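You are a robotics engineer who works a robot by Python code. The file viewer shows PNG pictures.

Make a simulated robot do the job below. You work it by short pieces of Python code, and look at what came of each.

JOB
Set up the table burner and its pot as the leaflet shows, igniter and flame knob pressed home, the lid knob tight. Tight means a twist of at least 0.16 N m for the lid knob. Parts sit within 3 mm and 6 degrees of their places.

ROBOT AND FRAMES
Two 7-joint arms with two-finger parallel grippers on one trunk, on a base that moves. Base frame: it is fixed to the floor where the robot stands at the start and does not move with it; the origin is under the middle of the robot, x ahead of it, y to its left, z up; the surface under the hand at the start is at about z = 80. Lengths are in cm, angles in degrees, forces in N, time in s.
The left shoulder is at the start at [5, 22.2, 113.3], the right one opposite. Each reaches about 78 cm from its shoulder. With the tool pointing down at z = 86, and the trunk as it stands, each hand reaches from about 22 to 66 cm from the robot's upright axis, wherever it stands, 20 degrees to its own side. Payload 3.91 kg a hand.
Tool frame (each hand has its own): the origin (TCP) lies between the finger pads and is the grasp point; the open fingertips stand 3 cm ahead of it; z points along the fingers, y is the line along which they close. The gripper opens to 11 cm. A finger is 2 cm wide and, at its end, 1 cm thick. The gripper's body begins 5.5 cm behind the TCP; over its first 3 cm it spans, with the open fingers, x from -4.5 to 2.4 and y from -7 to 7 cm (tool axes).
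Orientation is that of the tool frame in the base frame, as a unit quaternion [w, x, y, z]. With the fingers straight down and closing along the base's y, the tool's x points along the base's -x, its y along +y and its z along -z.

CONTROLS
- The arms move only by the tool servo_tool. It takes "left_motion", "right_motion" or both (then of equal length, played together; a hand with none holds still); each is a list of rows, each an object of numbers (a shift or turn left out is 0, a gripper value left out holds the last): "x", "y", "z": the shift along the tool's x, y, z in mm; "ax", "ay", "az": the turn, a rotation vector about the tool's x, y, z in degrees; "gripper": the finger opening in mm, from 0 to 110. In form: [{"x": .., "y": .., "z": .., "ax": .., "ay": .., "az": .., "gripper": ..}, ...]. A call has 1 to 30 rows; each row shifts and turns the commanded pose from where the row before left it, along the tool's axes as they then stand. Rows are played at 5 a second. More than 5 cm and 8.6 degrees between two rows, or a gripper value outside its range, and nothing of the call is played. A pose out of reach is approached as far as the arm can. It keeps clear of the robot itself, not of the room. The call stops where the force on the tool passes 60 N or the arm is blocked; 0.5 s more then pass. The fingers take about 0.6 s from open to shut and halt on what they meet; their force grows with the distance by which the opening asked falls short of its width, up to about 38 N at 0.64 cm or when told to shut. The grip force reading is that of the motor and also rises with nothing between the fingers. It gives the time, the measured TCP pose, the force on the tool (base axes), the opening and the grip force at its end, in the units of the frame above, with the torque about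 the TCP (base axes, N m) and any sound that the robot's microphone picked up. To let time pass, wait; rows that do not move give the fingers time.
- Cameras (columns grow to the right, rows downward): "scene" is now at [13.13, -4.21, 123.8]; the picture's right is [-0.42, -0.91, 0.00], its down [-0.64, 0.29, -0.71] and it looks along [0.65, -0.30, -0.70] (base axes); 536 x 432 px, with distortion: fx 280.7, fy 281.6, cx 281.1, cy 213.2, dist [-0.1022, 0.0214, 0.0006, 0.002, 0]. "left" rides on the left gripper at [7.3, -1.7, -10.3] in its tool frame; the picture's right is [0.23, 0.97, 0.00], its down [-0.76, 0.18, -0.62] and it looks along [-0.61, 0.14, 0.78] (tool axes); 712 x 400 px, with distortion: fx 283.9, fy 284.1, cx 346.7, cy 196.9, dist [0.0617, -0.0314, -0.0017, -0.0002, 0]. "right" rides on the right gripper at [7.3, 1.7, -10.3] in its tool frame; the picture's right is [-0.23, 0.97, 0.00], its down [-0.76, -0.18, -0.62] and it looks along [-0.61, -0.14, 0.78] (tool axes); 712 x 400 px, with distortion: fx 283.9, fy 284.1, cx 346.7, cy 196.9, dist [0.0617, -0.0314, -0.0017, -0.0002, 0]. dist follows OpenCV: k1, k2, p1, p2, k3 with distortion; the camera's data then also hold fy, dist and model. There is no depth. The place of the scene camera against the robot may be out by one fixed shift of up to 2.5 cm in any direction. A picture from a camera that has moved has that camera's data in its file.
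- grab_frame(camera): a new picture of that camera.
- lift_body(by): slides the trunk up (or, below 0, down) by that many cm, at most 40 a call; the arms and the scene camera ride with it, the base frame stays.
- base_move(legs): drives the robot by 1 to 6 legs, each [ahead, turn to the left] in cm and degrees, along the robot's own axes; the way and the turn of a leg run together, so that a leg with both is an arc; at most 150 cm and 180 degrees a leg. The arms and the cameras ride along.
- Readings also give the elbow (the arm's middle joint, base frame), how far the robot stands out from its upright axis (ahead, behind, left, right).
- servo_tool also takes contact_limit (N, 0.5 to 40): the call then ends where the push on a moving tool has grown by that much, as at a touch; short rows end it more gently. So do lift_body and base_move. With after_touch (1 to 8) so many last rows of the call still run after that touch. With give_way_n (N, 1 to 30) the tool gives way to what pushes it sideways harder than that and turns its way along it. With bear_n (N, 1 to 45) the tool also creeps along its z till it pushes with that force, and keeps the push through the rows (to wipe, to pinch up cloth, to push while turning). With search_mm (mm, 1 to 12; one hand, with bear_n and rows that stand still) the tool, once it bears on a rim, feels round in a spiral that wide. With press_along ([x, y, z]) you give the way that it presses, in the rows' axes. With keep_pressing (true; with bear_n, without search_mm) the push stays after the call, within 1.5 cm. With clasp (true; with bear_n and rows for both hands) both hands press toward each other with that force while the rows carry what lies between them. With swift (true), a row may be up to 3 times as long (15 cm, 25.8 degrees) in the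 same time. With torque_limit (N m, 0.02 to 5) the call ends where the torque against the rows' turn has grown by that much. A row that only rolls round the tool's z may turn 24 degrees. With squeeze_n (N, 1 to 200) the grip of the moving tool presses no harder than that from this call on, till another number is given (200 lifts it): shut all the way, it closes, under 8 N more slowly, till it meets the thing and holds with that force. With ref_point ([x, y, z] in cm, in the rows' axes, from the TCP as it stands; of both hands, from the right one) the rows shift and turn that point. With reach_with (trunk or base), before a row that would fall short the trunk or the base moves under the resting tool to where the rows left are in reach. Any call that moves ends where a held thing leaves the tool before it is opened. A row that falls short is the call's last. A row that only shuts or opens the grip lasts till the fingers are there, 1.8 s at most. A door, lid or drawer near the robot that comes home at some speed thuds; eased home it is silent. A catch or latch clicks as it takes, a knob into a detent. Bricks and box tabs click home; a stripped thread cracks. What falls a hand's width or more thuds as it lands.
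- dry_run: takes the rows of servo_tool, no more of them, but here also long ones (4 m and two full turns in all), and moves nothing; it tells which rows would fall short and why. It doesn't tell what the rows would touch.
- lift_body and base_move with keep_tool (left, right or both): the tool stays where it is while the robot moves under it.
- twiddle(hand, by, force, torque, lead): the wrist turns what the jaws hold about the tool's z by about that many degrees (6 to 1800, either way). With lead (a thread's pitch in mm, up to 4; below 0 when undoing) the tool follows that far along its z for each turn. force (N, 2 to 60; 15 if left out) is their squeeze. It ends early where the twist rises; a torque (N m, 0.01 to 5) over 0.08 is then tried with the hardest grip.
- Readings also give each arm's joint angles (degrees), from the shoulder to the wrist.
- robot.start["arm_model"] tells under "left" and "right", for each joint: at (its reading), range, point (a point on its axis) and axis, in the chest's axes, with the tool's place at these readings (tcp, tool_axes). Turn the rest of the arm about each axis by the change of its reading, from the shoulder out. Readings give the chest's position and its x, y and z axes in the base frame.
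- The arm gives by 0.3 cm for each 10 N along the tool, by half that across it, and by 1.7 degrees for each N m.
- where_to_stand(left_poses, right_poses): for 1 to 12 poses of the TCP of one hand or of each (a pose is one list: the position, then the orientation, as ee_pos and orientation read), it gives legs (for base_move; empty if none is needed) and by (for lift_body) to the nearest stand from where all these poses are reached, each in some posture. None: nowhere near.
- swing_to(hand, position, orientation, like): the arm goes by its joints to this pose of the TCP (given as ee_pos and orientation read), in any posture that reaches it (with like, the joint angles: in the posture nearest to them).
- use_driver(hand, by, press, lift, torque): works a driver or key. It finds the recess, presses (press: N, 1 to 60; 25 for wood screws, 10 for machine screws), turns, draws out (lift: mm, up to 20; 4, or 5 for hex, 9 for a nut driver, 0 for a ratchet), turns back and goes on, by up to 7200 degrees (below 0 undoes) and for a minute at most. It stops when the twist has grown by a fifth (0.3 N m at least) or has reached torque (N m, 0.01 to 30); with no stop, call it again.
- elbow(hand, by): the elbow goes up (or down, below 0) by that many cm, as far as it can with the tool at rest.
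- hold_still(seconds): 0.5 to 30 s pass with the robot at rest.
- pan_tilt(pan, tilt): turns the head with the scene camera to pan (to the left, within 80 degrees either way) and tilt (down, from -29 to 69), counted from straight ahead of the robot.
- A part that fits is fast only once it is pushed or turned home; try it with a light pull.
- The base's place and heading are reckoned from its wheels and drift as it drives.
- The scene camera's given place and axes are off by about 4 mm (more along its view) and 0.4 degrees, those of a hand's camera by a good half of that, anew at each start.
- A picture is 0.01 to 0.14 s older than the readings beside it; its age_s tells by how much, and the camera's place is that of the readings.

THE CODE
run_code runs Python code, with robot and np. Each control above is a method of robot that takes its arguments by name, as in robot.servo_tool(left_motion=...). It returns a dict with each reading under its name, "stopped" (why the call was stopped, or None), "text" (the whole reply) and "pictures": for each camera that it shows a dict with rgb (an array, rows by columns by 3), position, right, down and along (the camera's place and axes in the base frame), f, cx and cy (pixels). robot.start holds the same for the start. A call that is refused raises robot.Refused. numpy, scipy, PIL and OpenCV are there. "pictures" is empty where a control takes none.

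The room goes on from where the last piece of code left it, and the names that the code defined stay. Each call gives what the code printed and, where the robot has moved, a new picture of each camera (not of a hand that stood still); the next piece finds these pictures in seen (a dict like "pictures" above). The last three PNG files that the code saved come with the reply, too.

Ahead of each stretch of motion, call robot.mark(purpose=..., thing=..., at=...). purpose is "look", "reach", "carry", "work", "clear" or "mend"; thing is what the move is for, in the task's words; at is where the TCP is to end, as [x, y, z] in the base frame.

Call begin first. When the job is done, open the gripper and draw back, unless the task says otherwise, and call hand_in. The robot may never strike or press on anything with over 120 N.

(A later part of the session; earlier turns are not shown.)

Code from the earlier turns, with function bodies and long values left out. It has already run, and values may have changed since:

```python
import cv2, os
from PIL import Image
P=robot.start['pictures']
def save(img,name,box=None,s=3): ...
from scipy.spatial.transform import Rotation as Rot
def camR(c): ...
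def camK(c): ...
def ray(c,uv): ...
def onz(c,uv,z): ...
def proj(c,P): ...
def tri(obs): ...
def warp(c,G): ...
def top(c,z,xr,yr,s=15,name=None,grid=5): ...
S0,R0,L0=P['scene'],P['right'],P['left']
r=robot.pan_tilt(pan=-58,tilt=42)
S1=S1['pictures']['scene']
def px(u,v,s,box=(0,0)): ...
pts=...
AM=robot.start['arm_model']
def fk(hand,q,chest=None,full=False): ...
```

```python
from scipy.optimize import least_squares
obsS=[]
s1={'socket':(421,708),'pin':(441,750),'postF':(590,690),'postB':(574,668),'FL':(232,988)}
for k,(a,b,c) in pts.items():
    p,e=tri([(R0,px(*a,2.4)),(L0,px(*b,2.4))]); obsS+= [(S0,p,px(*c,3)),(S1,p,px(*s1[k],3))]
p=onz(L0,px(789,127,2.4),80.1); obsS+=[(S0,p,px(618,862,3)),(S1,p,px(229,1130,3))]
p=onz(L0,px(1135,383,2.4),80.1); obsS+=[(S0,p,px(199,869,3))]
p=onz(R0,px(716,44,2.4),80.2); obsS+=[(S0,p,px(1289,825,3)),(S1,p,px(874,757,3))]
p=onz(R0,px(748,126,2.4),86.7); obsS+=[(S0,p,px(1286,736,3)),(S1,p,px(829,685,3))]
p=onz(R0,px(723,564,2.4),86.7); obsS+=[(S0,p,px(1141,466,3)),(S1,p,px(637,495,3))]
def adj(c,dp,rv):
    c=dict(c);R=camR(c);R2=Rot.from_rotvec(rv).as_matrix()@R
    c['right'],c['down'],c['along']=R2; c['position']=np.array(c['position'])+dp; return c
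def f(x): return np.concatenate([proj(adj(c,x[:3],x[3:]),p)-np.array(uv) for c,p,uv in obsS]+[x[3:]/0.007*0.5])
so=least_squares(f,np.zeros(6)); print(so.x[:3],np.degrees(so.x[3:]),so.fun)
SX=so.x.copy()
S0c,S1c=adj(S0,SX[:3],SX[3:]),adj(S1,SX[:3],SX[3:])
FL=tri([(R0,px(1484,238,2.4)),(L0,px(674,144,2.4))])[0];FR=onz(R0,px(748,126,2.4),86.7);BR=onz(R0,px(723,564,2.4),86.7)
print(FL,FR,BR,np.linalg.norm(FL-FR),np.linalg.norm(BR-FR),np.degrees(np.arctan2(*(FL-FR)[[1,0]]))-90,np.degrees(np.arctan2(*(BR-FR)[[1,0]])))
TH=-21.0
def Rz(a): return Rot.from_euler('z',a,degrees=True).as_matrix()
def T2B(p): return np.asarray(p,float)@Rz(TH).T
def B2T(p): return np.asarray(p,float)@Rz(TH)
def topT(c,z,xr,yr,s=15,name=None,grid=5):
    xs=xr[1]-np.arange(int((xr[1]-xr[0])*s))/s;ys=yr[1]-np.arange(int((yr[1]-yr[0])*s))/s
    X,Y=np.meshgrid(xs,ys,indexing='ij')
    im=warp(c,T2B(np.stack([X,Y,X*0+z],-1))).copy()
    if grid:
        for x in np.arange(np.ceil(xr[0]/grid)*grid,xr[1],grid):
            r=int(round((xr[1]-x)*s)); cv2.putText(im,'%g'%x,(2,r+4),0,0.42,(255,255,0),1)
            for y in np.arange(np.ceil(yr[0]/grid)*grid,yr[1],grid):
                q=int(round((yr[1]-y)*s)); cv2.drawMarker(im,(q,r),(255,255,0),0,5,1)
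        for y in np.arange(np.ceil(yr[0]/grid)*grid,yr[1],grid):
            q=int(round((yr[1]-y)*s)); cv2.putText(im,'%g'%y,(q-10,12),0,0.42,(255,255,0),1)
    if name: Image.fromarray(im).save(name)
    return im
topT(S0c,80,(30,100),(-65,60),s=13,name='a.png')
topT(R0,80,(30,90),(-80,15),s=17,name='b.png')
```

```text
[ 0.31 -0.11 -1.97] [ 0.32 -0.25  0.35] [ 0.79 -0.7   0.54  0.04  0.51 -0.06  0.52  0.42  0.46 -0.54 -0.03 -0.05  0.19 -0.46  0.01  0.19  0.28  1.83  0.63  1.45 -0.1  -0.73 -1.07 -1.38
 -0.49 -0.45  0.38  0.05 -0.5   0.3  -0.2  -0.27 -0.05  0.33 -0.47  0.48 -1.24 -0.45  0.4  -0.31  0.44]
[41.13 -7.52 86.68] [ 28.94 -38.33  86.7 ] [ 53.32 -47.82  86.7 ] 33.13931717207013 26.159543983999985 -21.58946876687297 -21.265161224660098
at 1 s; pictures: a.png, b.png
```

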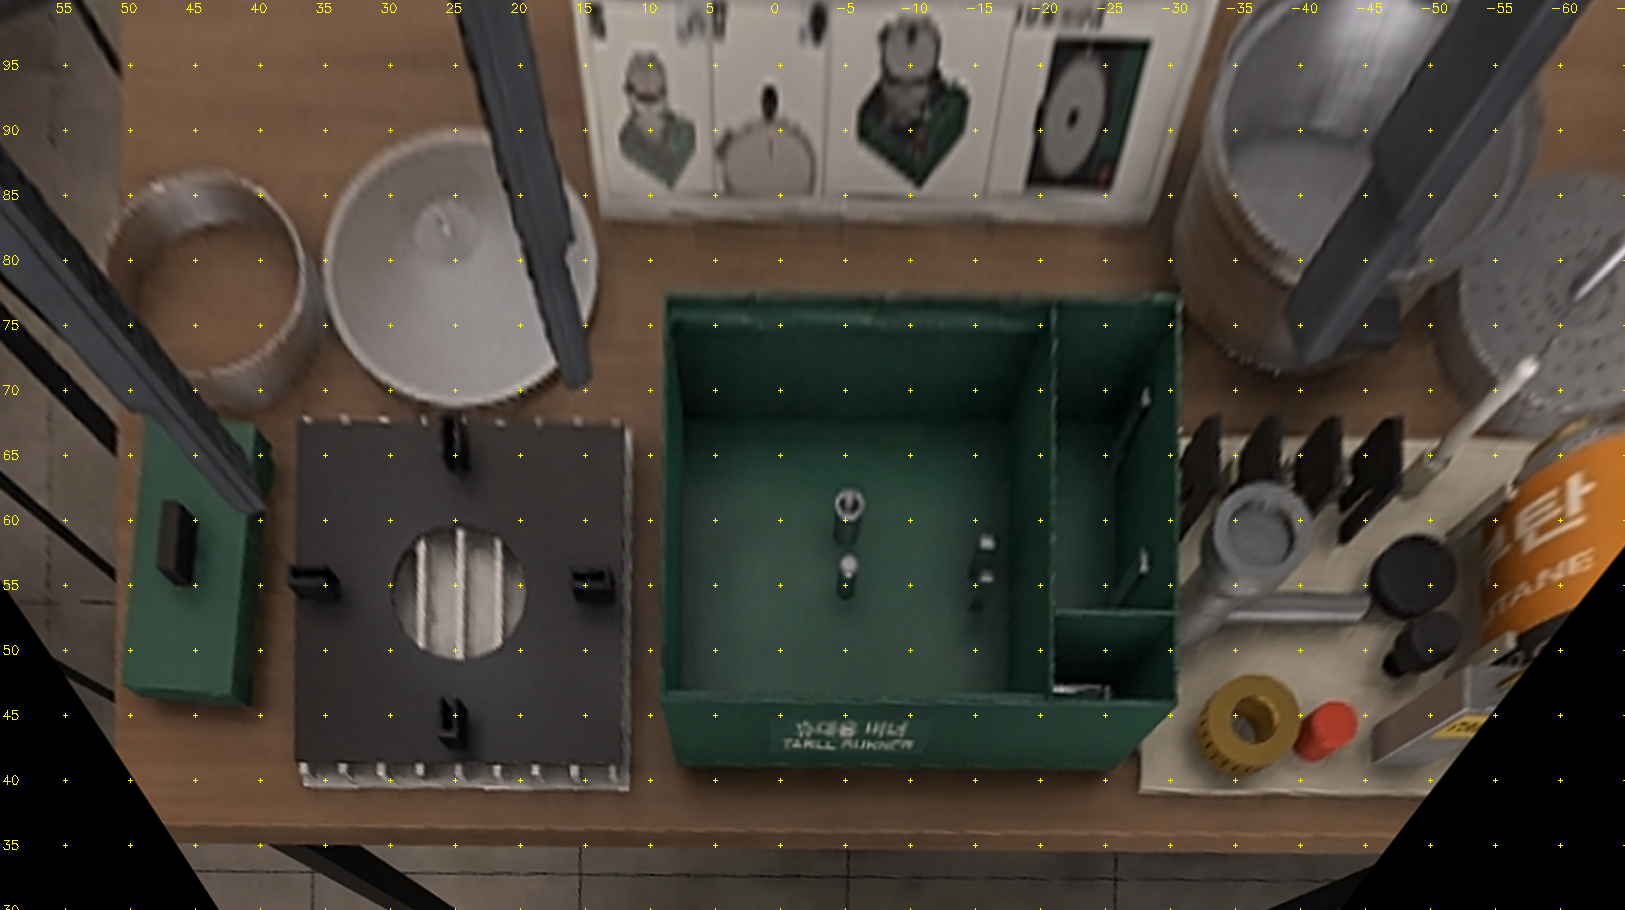

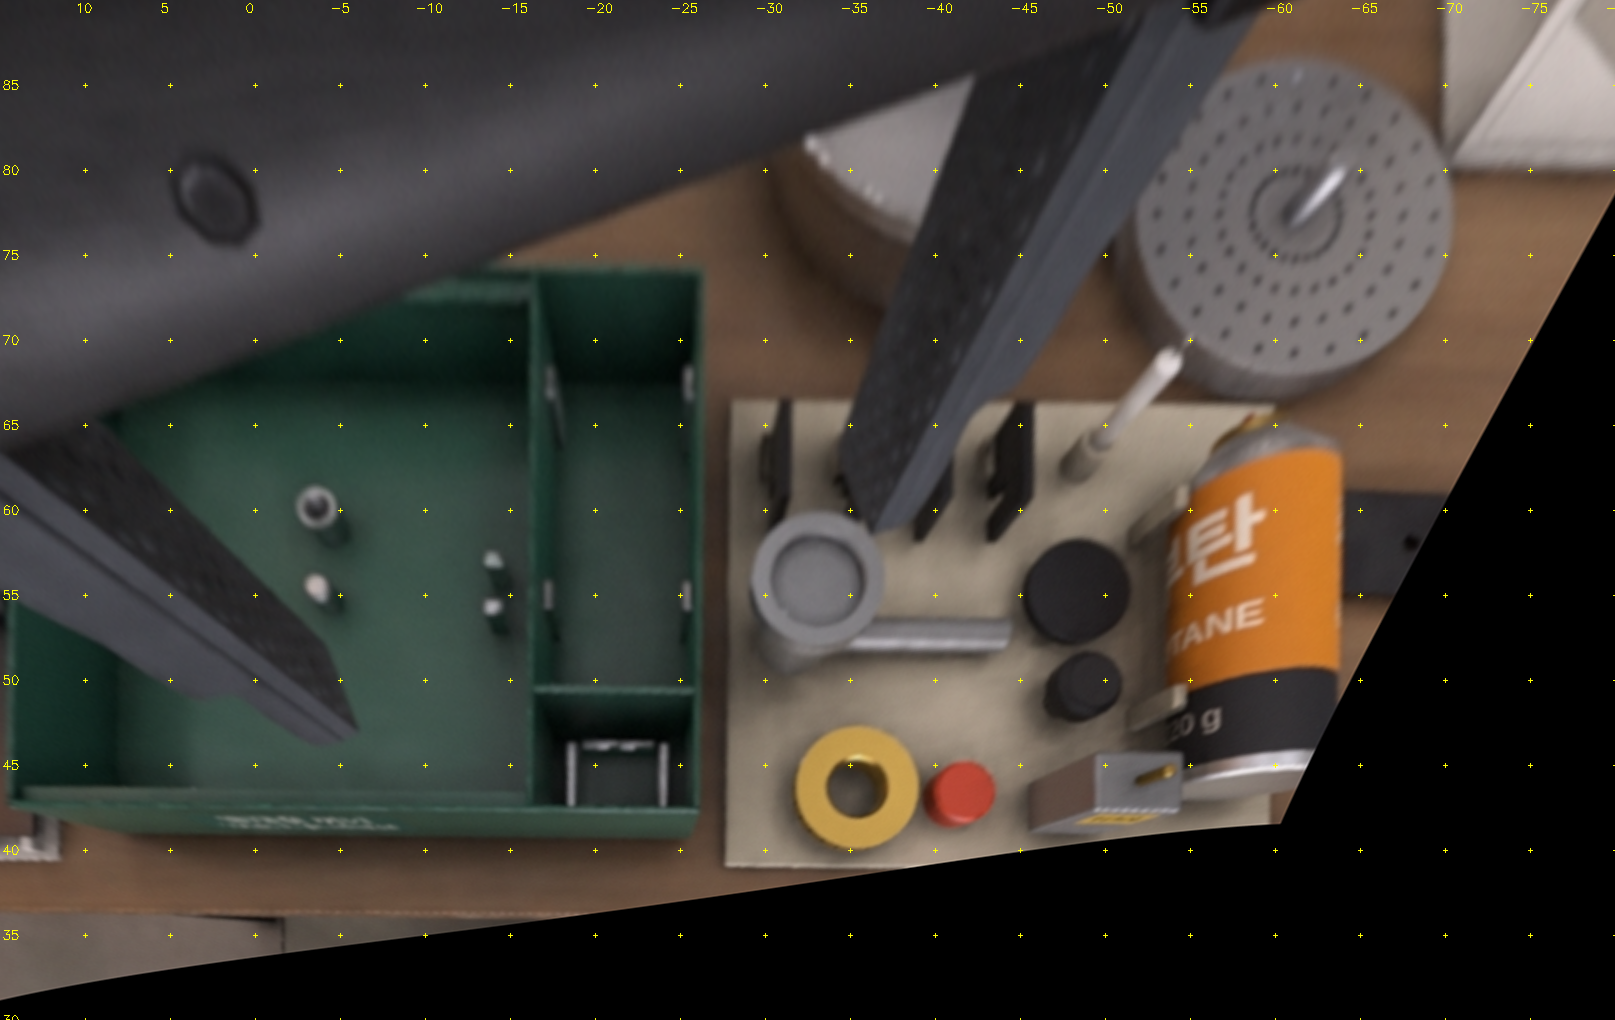

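```python
TH=-21.3
def onplaneT(c,uv,axis,val):
    d=B2T(ray(c,uv));o=B2T(c['position']);return o+d*(val-o[axis])/d[axis]
bl=B2T(onz(S0c,px(655,443,3),80));br=B2T(onz(S0c,px(1100,432,3),80));print(bl,br)
print(onplaneT(S0c,px(637,93,3),1,bl[1]),onplaneT(S0c,px(1109,94,3),1,br[1]))
def Rdown(psi): return Rz(psi)@np.diag([-1.,1,-1])
def ik(hand,p,R,q0,w=0.02):
    rg=np.array(AM[hand]['range']);q0=np.clip(q0,rg[:,0]+1,rg[:,1]-1)
    def f(q):
        pp,RR=fk(hand,q); return np.concatenate([pp-p,Rot.from_matrix(RR@R.T).as_rotvec()*30,(q-q0)*w*0.1])
    s=least_squares(f,q0,bounds=(rg[:,0],rg[:,1]),max_nfev=60); return s.x,np.linalg.norm(s.fun[:6])
def test(stand,cz,items):
    for hand,n,p,psi in items:
        q,e=ik(hand,np.array(p)-np.array([stand[0],stand[1],cz]),Rdown(psi),np.array(AM[hand]['at']))
        print(n,'err %.1f'%e,np.round(q), 'elbow',fk(hand,q,full=True)[2][3]+np.array([stand[0],stand[1],cz]))
items=[('right','ign',(62,-48,88),0),('right','ign2',(58,-5,88),0),('right','ign2hi',(58,-5,100),0),('right','valve',(43,-48,87),0),('right','valve2',(44,-21,87),0),('right','plate',(57.5,-67.5,83),0),('right','can',(57,-21,88),0),
('left','cover',(55,44,85),0),('left','cover2',(57,-21,91),0),('left','top',(53,24,85),0),('left','top2',(54,-5,90),0)]
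test((13,-14),113.3,items)
```

```text
[83.27 14.19 80.  ] [ 83.34 -28.22  80.  ]
[ 99.71  14.19 106.13] [ 98.65 -28.22 106.14]
ign err 0.0 [ -66.  133.   39.   85.  -68.   60. -155.] elbow [ 38.16 -56.98 120.57]
ign2 err 19.5 [ -66.  147.   61.  116.  -79.   51. -104.] elbow [ 42.08 -50.97 122.94]
ign2hi err 17.0 [ -66.  147.   75.  111.  -73.   66. -105.] elbow [ 41.98 -50.81 123.42]
valve err 0.0 [ -37.   98.   17.  130.  -98.   70. -135.] elbow [ 22.44 -65.6  116.05]
valve2 err 4.9 [-66. 147.  53. 131. -90.  55. -89.] elbow [ 42.09 -51.09 122.7 ]
plate err 3.4 [  85.   72. -106.   75.  -90.   69. -172.] elbow [ 29.14 -63.86 111.79]
can err 7.2 [ -66.  147.   53.  111.  -78.   56. -112.] elbow [ 42.09 -51.09 122.72]
cover err 0.0 [ 73.  73. -87.  62.  92. -77. -12.] elbow [ 27.98  36.19 110.47]
cover2 err 0.0 [ 84.   0. -88.  75.  83. -90.  75.] elbow [ 47.6    6.29 110.12]
top err 0.0 [ 76.  74. -91. 103.  83. -77.  30.] elbow [ 27.79  36.29 110.81]
top2 err 0.0 [ 81.  32. -87. 106.  82. -90.  74.] elbow [ 44.06  22.1  109.05]
at 1 s; pictures: none, as the robot has not moved
```

```python
def brief(r,hands=('left','right')):
    s='t=%.1f stopped=%s'%(r['time_s'],r['stopped'])
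    for h in hands:
        R=Rot.from_quat(np.roll(r[h+'_orientation'],-1)).as_matrix();RT=Rz(TH).T@R
        psi=np.degrees(np.arctan2(-RT[1,0],-RT[0,0]))
        s+='\n %s T=%s psi=%.1f z=%s F=%s M=%s gap=%.2f gf=%.1f q=%s'%(h,B2T(r[h+'_ee_pos']),psi,np.round(RT[:,2],3).tolist(),B2T(r[h+'_contact_force']),B2T(r[h+'_moment']),r[h+'_finger_gap'],r[h+'_gripper_force'],np.round(r[h+'_joint angles']).astype(int).tolist())
    known=('time_s','left_','right_','trunk travel','robot x','stands out','chest','head pan')
    for l in r['text'].split('\n'):
        if not l.startswith(known) and l.strip(): s+='\n  | '+l
    print(s)
robot.mark(purpose="reach", thing="table burner and its parts", at=T2B([43.5,-45,107.7]).round(1).tolist())
r=robot.base_move(legs=[[0,-58.7],[16.4,0],[0,37.6]])
print(r['text']); LAST=r
r=robot.pan_tilt(pan=0,tilt=52); LAST=r; brief(r)
```

```text
time_s: 7.5
left_ee_pos: [45.84, -29.36, 106.08]
left_orientation: [0.0, 0.18, 0.984, 0.0]
left_contact_force: [-0.3, 0.0, 1.2]
left_moment: [0.0, 0.0, 0.01]
left_finger_gap: 11.01
left_gripper_force: 0.1
left_joint angles: [96.7, 10.9, -75.7, 90.7, 97.1, -105.4, 81.6]
left_elbow: [49.73, -2.21, 117.57]
right_ee_pos: [24.8, -57.61, 107.66]
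right_orientation: [0.001, 0.182, 0.983, 0.0]
right_contact_force: [0.3, -0.4, -0.4]
right_moment: [0.02, 0.01, 0.0]
right_finger_gap: 10.99
right_gripper_force: 0.0
right_joint angles: [-8.6, 101.2, 31.3, 122.6, -68.1, 102.3, -141.1]
right_elbow: [-2.67, -64.42, 119.76]
trunk travel left (down, up): [-37.5, 10.7]
robot x, y, heading: [8.58, -14.37, -21.0]
stands out: [44.8, 29.3, 32.0, 58.0]
chest position: [8.62, -14.03, 113.32]
chest axes: [[0.9345, -0.3561, -0.0001], [0.3561, 0.9345, -0.0002], [0.0001, 0.0002, 1.0]]
head pan, tilt: [-58.1, 41.9]
t=9.1 stopped=None
 left T=[ 53.36 -10.71 106.08] psi=0.6 z=[0.0, 0.0, -1.0] F=[-0.14 -1.02  0.5 ] M=[ 0.02 -0.02  0.02] gap=11.01 gf=0.1 q=[97, 11, -76, 91, 97, -105, 82]
 right T=[ 44.05 -44.68 107.65] psi=0.5 z=[0.002, 0.0, -1.0] F=[-0.24  0.34 -0.5 ] M=[-0.04  0.03  0.01] gap=10.99 gf=0.0 q=[-9, 101, 31, 123, -68, 102, -141]
at 9 s; pictures: scene, right, left
```

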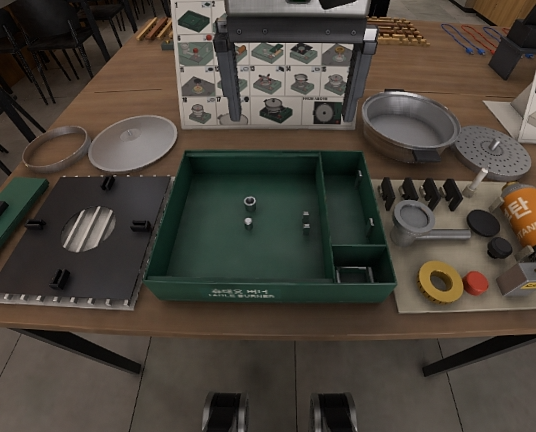

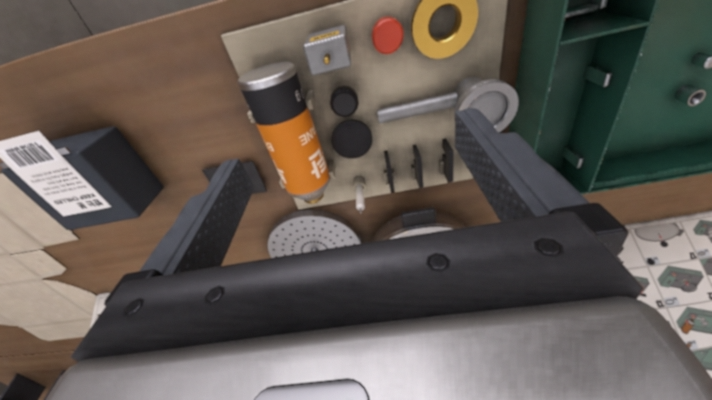

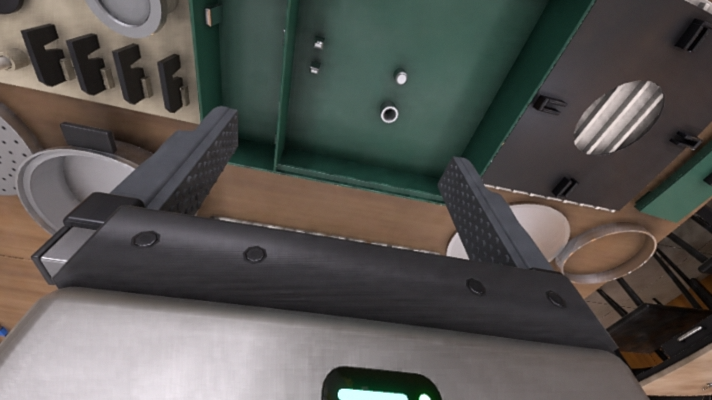

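```python
S2,R2,L2=seen['scene'],seen['right'],seen['left']
from scipy.spatial.transform import Slerp
def pose(hand,r=None):
    r=r or LAST
    return B2T(r[hand+'_ee_pos']), Rz(TH).T@Rot.from_quat(np.roll(r[hand+'_orientation'],-1)).as_matrix()
def Rd(psi=0,pitch=0,roll=0):
    # pitch>0: fingers lean forward (along -tool x); roll about the forward axis
    return Rz(psi)@Rot.from_euler('y',-pitch,degrees=True).as_matrix()@Rot.from_euler('x',roll,degrees=True).as_matrix()@np.diag([-1.,1,-1])
def quatB(R): return np.roll(Rot.from_matrix(Rz(TH)@R).as_quat(),1).tolist()
def plan(hand,wps,v=3.5,w=7.5,blend=4,start=None,n=None,grip=None,gspan=(0,1)):
    p0,R0_=start or pose(hand)
    Ps=[p0];Rs=[R0_]
    for wp in wps:
        Ps.append(np.array(wp[0],float));Rs.append(wp[1] if wp[1] is not None else Rs[-1])
    # dense poly-line in (position, rotation) with rounded corners
    L=[max(np.linalg.norm(Ps[i+1]-Ps[i])/v,np.degrees(Rot.from_matrix(Rs[i].T@Rs[i+1]).magnitude())/w,1e-3) for i in range(len(Ps)-1)]
    S=np.r_[0,np.cumsum(L)];sl=Slerp(S,Rot.from_matrix(np.array(Rs)));Pa=np.array(Ps)
    def lin(s): return np.array([np.interp(s,S,Pa[:,k]) for k in range(3)])
    def at(s):
        for i in range(1,len(Ps)-1):
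            d0=np.linalg.norm(Ps[i]-Ps[i-1])+1e-6;d1=np.linalg.norm(Ps[i+1]-Ps[i])+1e-6
            b0=min(blend/d0,0.5)*L[i-1];b1=min(blend/d1,0.5)*L[i]
            if S[i]-b0<s<S[i]+b1:
                t=(s-S[i]+b0)/(b0+b1);a=lin(S[i]-b0);c=lin(S[i]+b1)
                return (1-t)**2*a+2*t*(1-t)*Ps[i]+t*t*c
        return lin(s)
    N=n or max(2,int(np.ceil(S[-1]+1.6)))
    while True:
        k=np.arange(N);wt=np.minimum(1,np.minimum((k+0.8)/2.2,(N-1-k+0.6)/2.4));ss=np.cumsum(wt)/wt.sum()*S[-1]
        rows=[];pp,RR=p0,R0_;ok=True;g0=LAST[hand+'_finger_gap']*10
        for j,s in enumerate(ss):
            s=min(s,S[-1]);p=at(s);R=sl(s).as_matrix()
            d=RR.T@(p-pp)*10;a=np.degrees(Rot.from_matrix(RR.T@R).as_rotvec())
            if np.linalg.norm(d)>49 or np.linalg.norm(a)>8.5: ok=False
            row=dict(x=d[0],y=d[1],z=d[2],ax=a[0],ay=a[1],az=a[2]);row={k_:round(float(x),3) for k_,x in row.items()}
            if grip is not None and (j+1)/N>=gspan[0]: row['gripper']=float(grip)
            rows.append(row);pp,RR=p,R
        if ok: return rows
        N+=1
def play(rowsd,show=True,**kw):
    global LAST
    n=max(len(x) for x in rowsd.values())
    rowsd={h:x+[{'x':0}]*(n-len(x)) for h,x in rowsd.items()}
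    for i in range(0,n,30):
        r=robot.servo_tool(**{h+'_motion':x[i:i+30] for h,x in rowsd.items()},**kw);LAST=r
        if r['stopped']: break
    if show: brief(r,tuple(rowsd))
    return r
def go(hand,wps,v=3.5,w=7.5,blend=4,grip=None,gspan=(0,1),n=None,show=True,**kw):
    return play({hand:plan(hand,wps,v,w,blend,grip=grip,gspan=gspan,n=n)},show=show,**kw)
def dry(hand,wps,**kw):
    rows=plan(hand,wps,**kw);r=robot.dry_run(**{hand+'_motion':rows[:30]});print(len(rows),r['text'])
def mark(purpose,thing,p): robot.mark(purpose=purpose,thing=thing,at=[round(float(x),1) for x in T2B(p)])
def pic(cam,n=1):
    cs=[robot.grab_frame(camera=cam)['pictures'][cam] for i in range(n)]
    c=dict(cs[-1]);c['rgb']=np.clip(np.mean([x['rgb'].astype(float) for x in cs],0)+.5,0,255).astype(np.uint8);c['pose']=pose(cam) if cam!='scene' else None;c['cam']=cam
    return c
def camAt(hand,campos,R): return np.array(campos)-R@np.array([7.3,-1.7 if hand=='left' else 1.7,-10.3])
Ra=Rd(0,28);pa=camAt('left',(68,-9,102.5),Ra);Rb=Rd(0,52);pb=camAt('left',(71,-9,107),Rb);print(pa,pb)
dry('left',[(pa,Ra),(pb,Rb)])
```

```text
[79.28 -7.3  96.83] [ 83.61  -7.3  106.41]
13 every row is in reach
at 9 s; pictures: scene
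```

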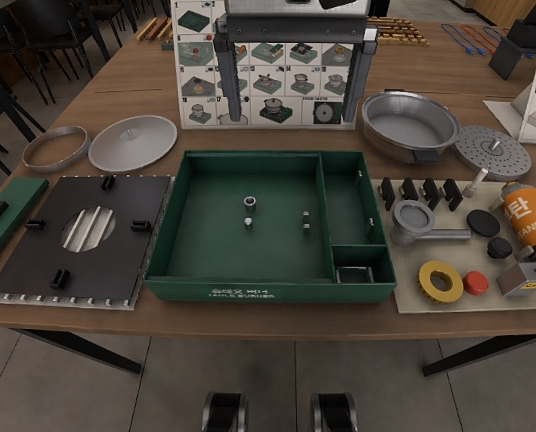

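```python
Rb=Rd(0,54);pb=camAt('left',(72,-9.5,107.5),Rb)
mark('look','leaflet',pb)
go('left',[(pb,Rb)],grip=30)
LA=pic('left',6)
LB=np.array([83.3,14.2,80]);LU=np.array([15.9,0,26.1]);LU/=np.linalg.norm(LU)
def leaf(c,ar=(0,42.5),br=(0,31),s=36,name=None):
    a=np.arange(ar[0],ar[1],1/s);b=np.arange(br[1],br[0],-1/s);Bb,A=np.meshgrid(b,a,indexing='ij')
    G=LB+Bb[...,None]*LU+A[...,None]*np.array([0,-1.,0]);im=warp(c,T2B(G))
    if name: Image.fromarray(im).save(name)
    return im
leaf(LA,(-1,44),(0,32),name='a.png');
```

```text
t=11.8 stopped=None
 left T=[ 84.85  -7.84 107.59] psi=-0.0 z=[0.808, -0.005, -0.589] F=[-0.85  0.53 -0.1 ] M=[ 0.02 -0.02  0.05] gap=2.97 gf=0.0 q=[95, 0, -89, 45, 51, -58, 55]
  | left joints allow a turn about the tool's z of: [230.0, -150.0]
at 12 s; pictures: scene, left, a.png
```

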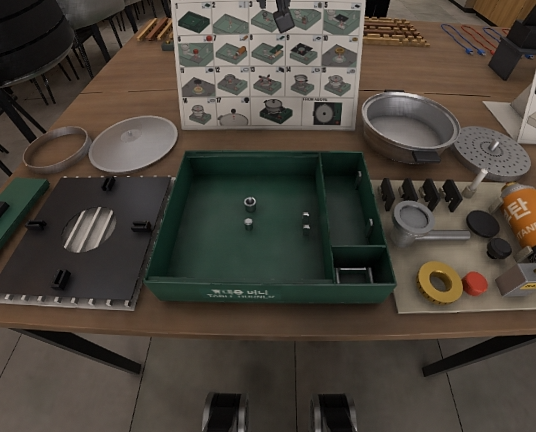

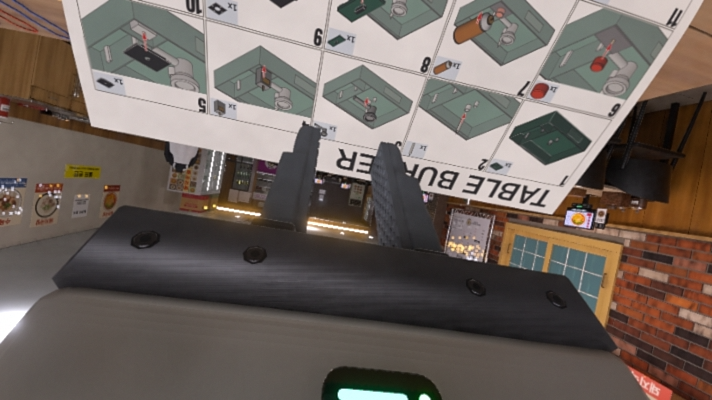

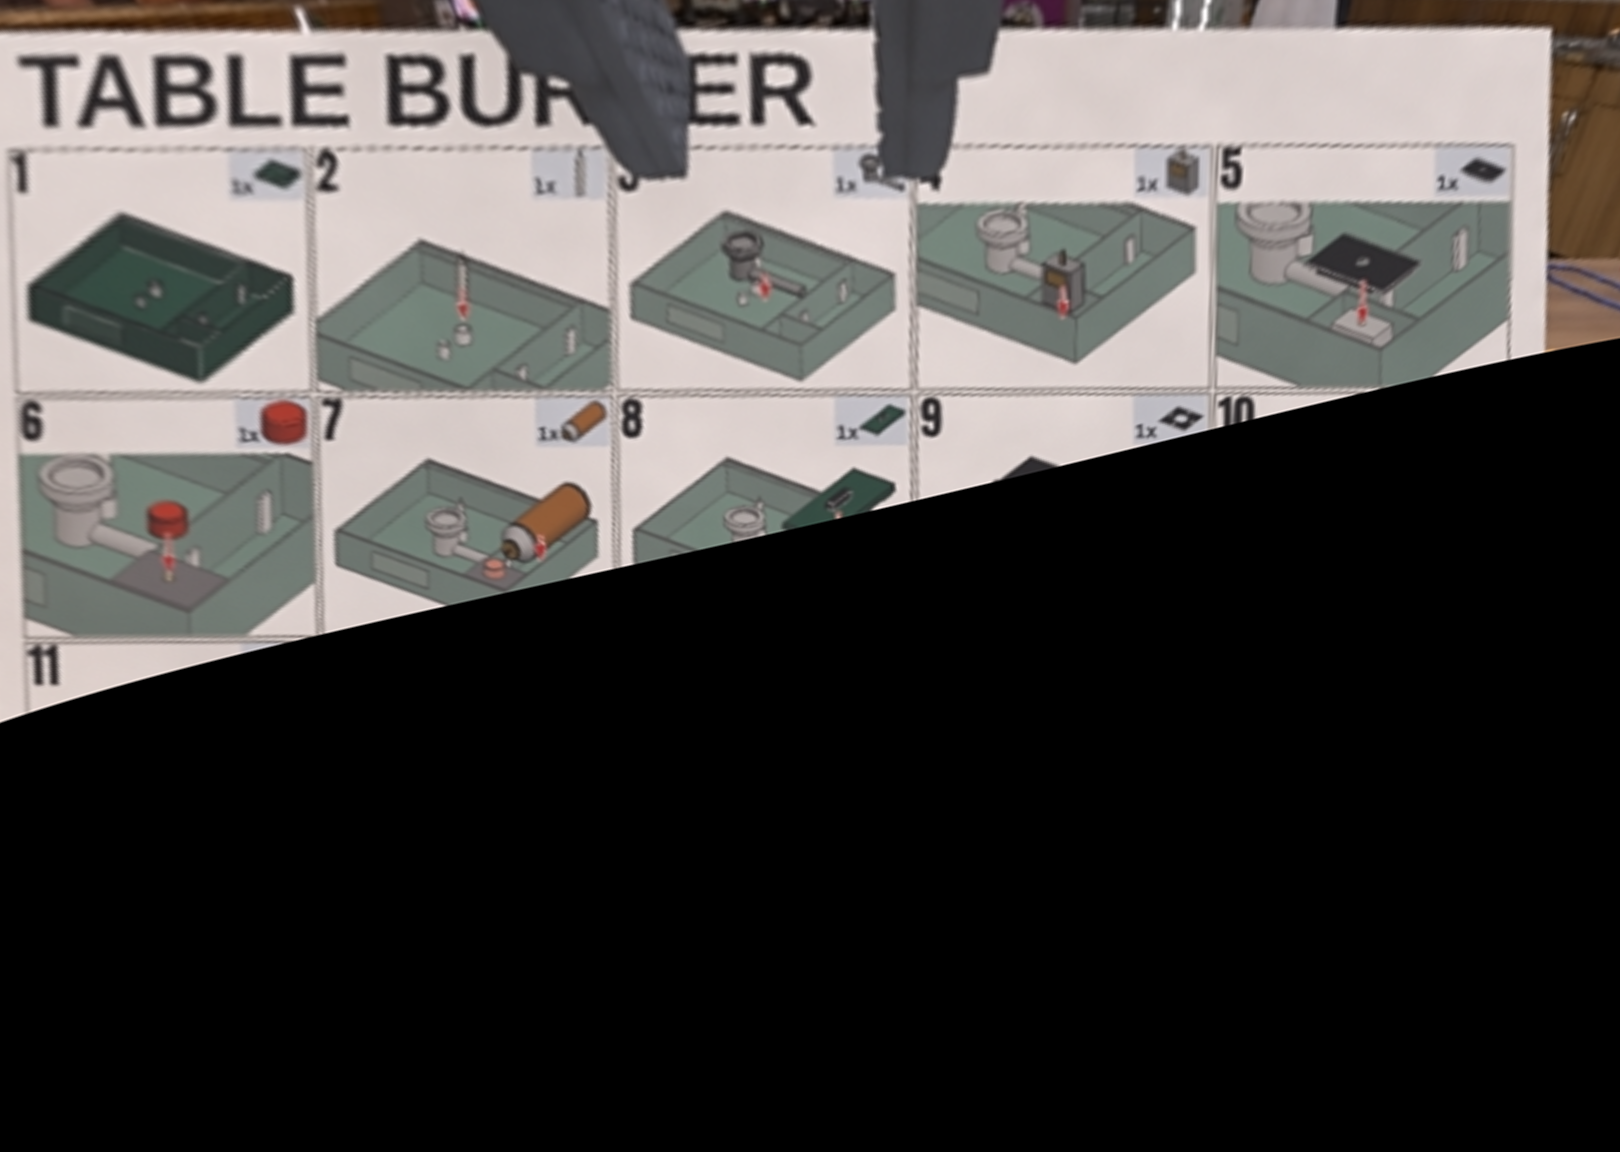

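```python
Ra=Rd(0,38);pa=camAt('left',(71,-10,104),Ra)
mark('look','leaflet',pa)
go('left',[(pa,Ra)])
LBp=pic('left',6)
Rc=Rd(0,27);pc=camAt('left',(69.5,-10,100),Rc);print(pc)
mark('look','leaflet',pc)
go('left',[(pc,Rc)])
LC=pic('left',6)
leaf(LBp,(-1,44),(5,24),s=40,name='a.png');leaf(LC,(-1,44),(-1,17),s=40,name='b.png');
```

```text
t=12.9 stopped=None
 left T=[ 82.96  -8.25 100.23] psi=0.1 z=[0.617, 0.007, -0.787] F=[ 0.   0.  -0.2] M=[-0.    0.01  0.  ] gap=2.97 gf=0.3 q=[90, -6, -84, 33, 60, -64, 43]
  | left joints allow a turn about the tool's z of: [210.0, -130.0]
[80.68 -8.3  94.14]
t=14.2 stopped=None
 left T=[80.66 -8.46 94.09] psi=0.0 z=[0.452, -0.004, -0.892] F=[0.23 0.52 0.  ] M=[ 0.02 -0.02  0.03] gap=2.97 gf=0.0 q=[85, -9, -81, 25, 64, -67, 36]
  | left joints allow a turn about the tool's z of: [210.0, -130.0]
at 14 s; pictures: scene, left, a.png, b.png
```

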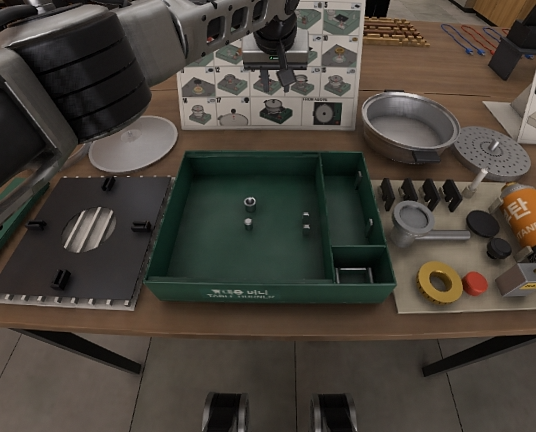

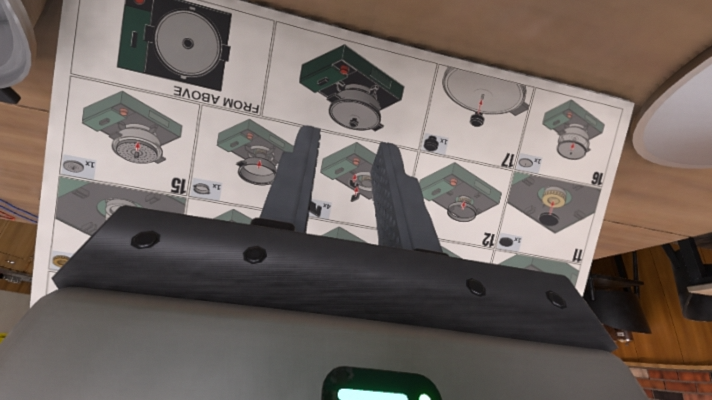

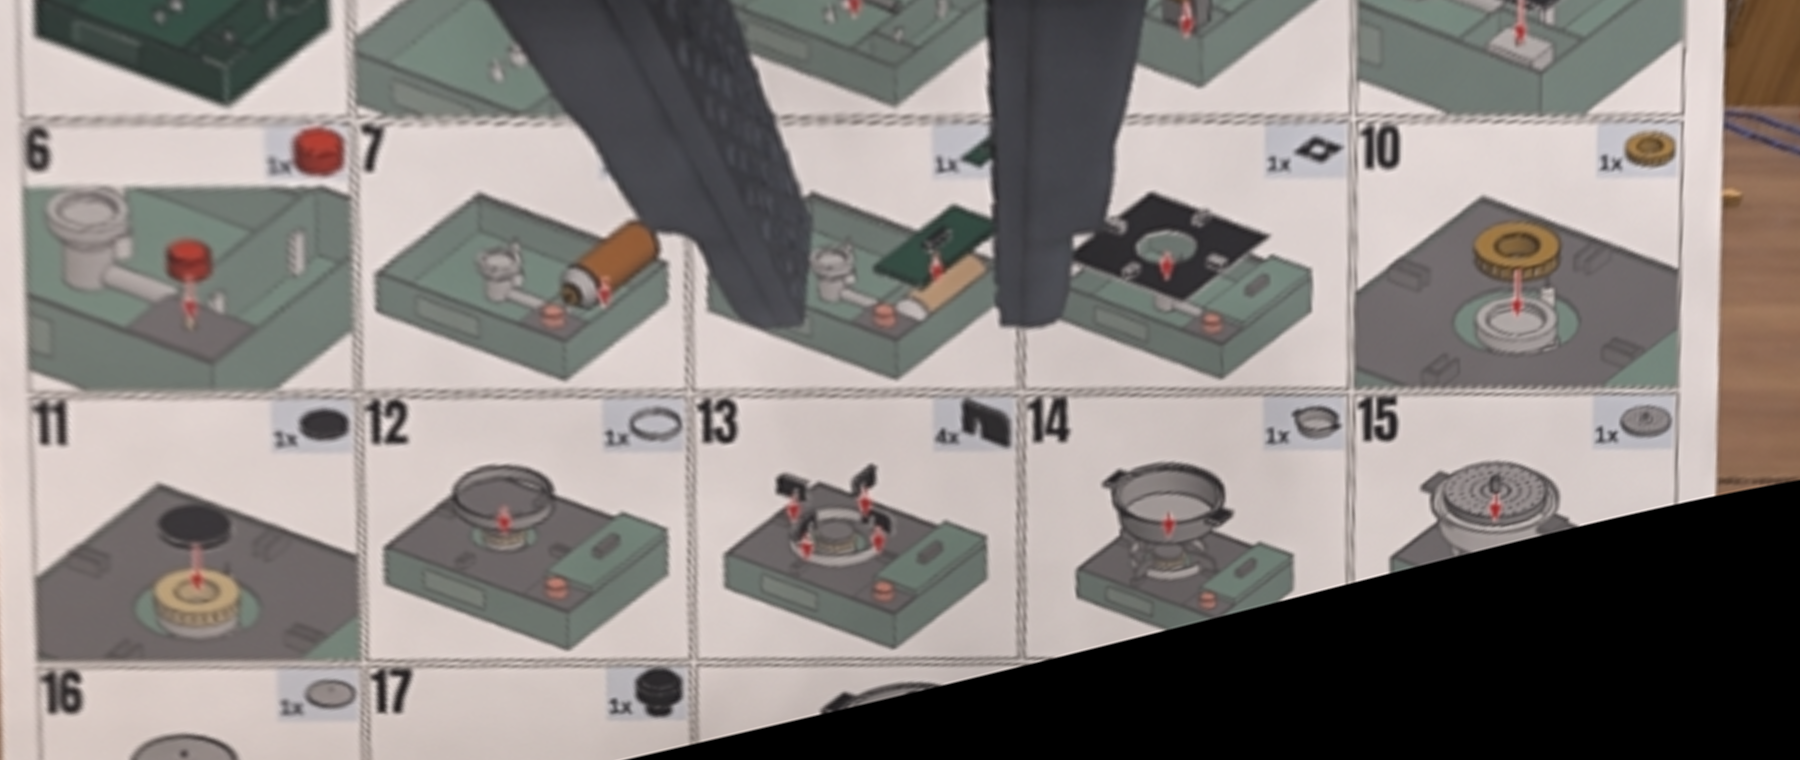

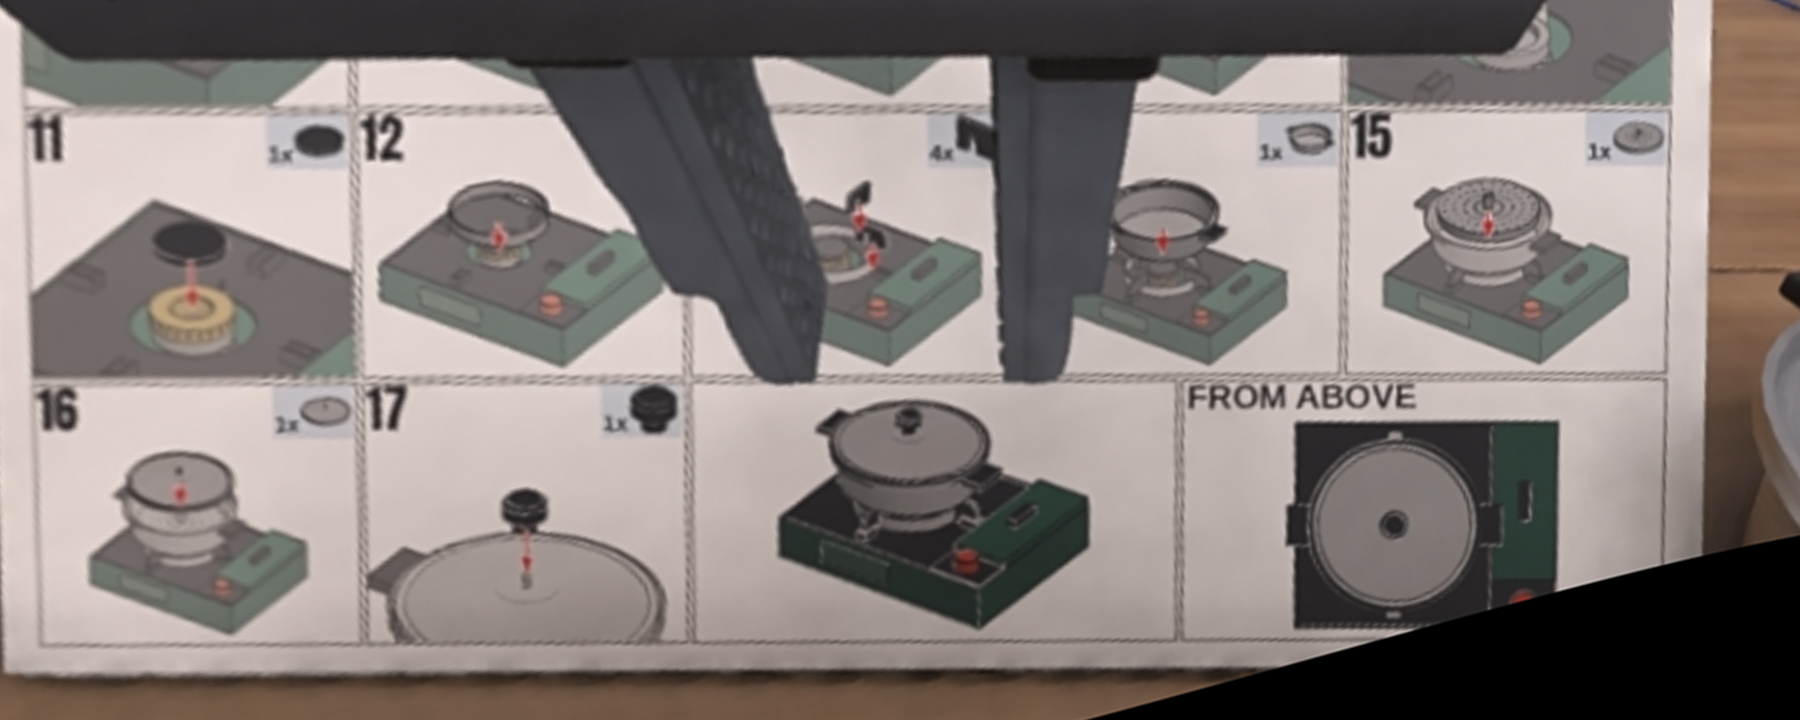

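```python
a=leaf(LBp,(16,33),(7.3,14.5),s=100);b=leaf(LC,(16,33),(0,7.5),s=100)
Image.fromarray(np.vstack([a,b])).save('a.png')
a=leaf(LA,(7.5,25),(20.5,28.2),s=100);b=leaf(LA,(24.5,42),(20.5,28.2),s=100)
Image.fromarray(np.vstack([a,b[:,:a.shape[1]]])).save('b.png')
a=cv2.resize(L2['rgb'][0:130,0:230][::-1,::-1],None,fx=6,fy=6,interpolation=cv2.INTER_CUBIC)
R2=pic('right',6)
b=cv2.resize(R2['rgb'][0:220,230:530][::-1,::-1],(1380,1012),interpolation=cv2.INTER_CUBIC)
Image.fromarray(np.vstack([a,b])).save('c.png')
```

```text
at 14 s; pictures: a.png, b.png, c.png
```

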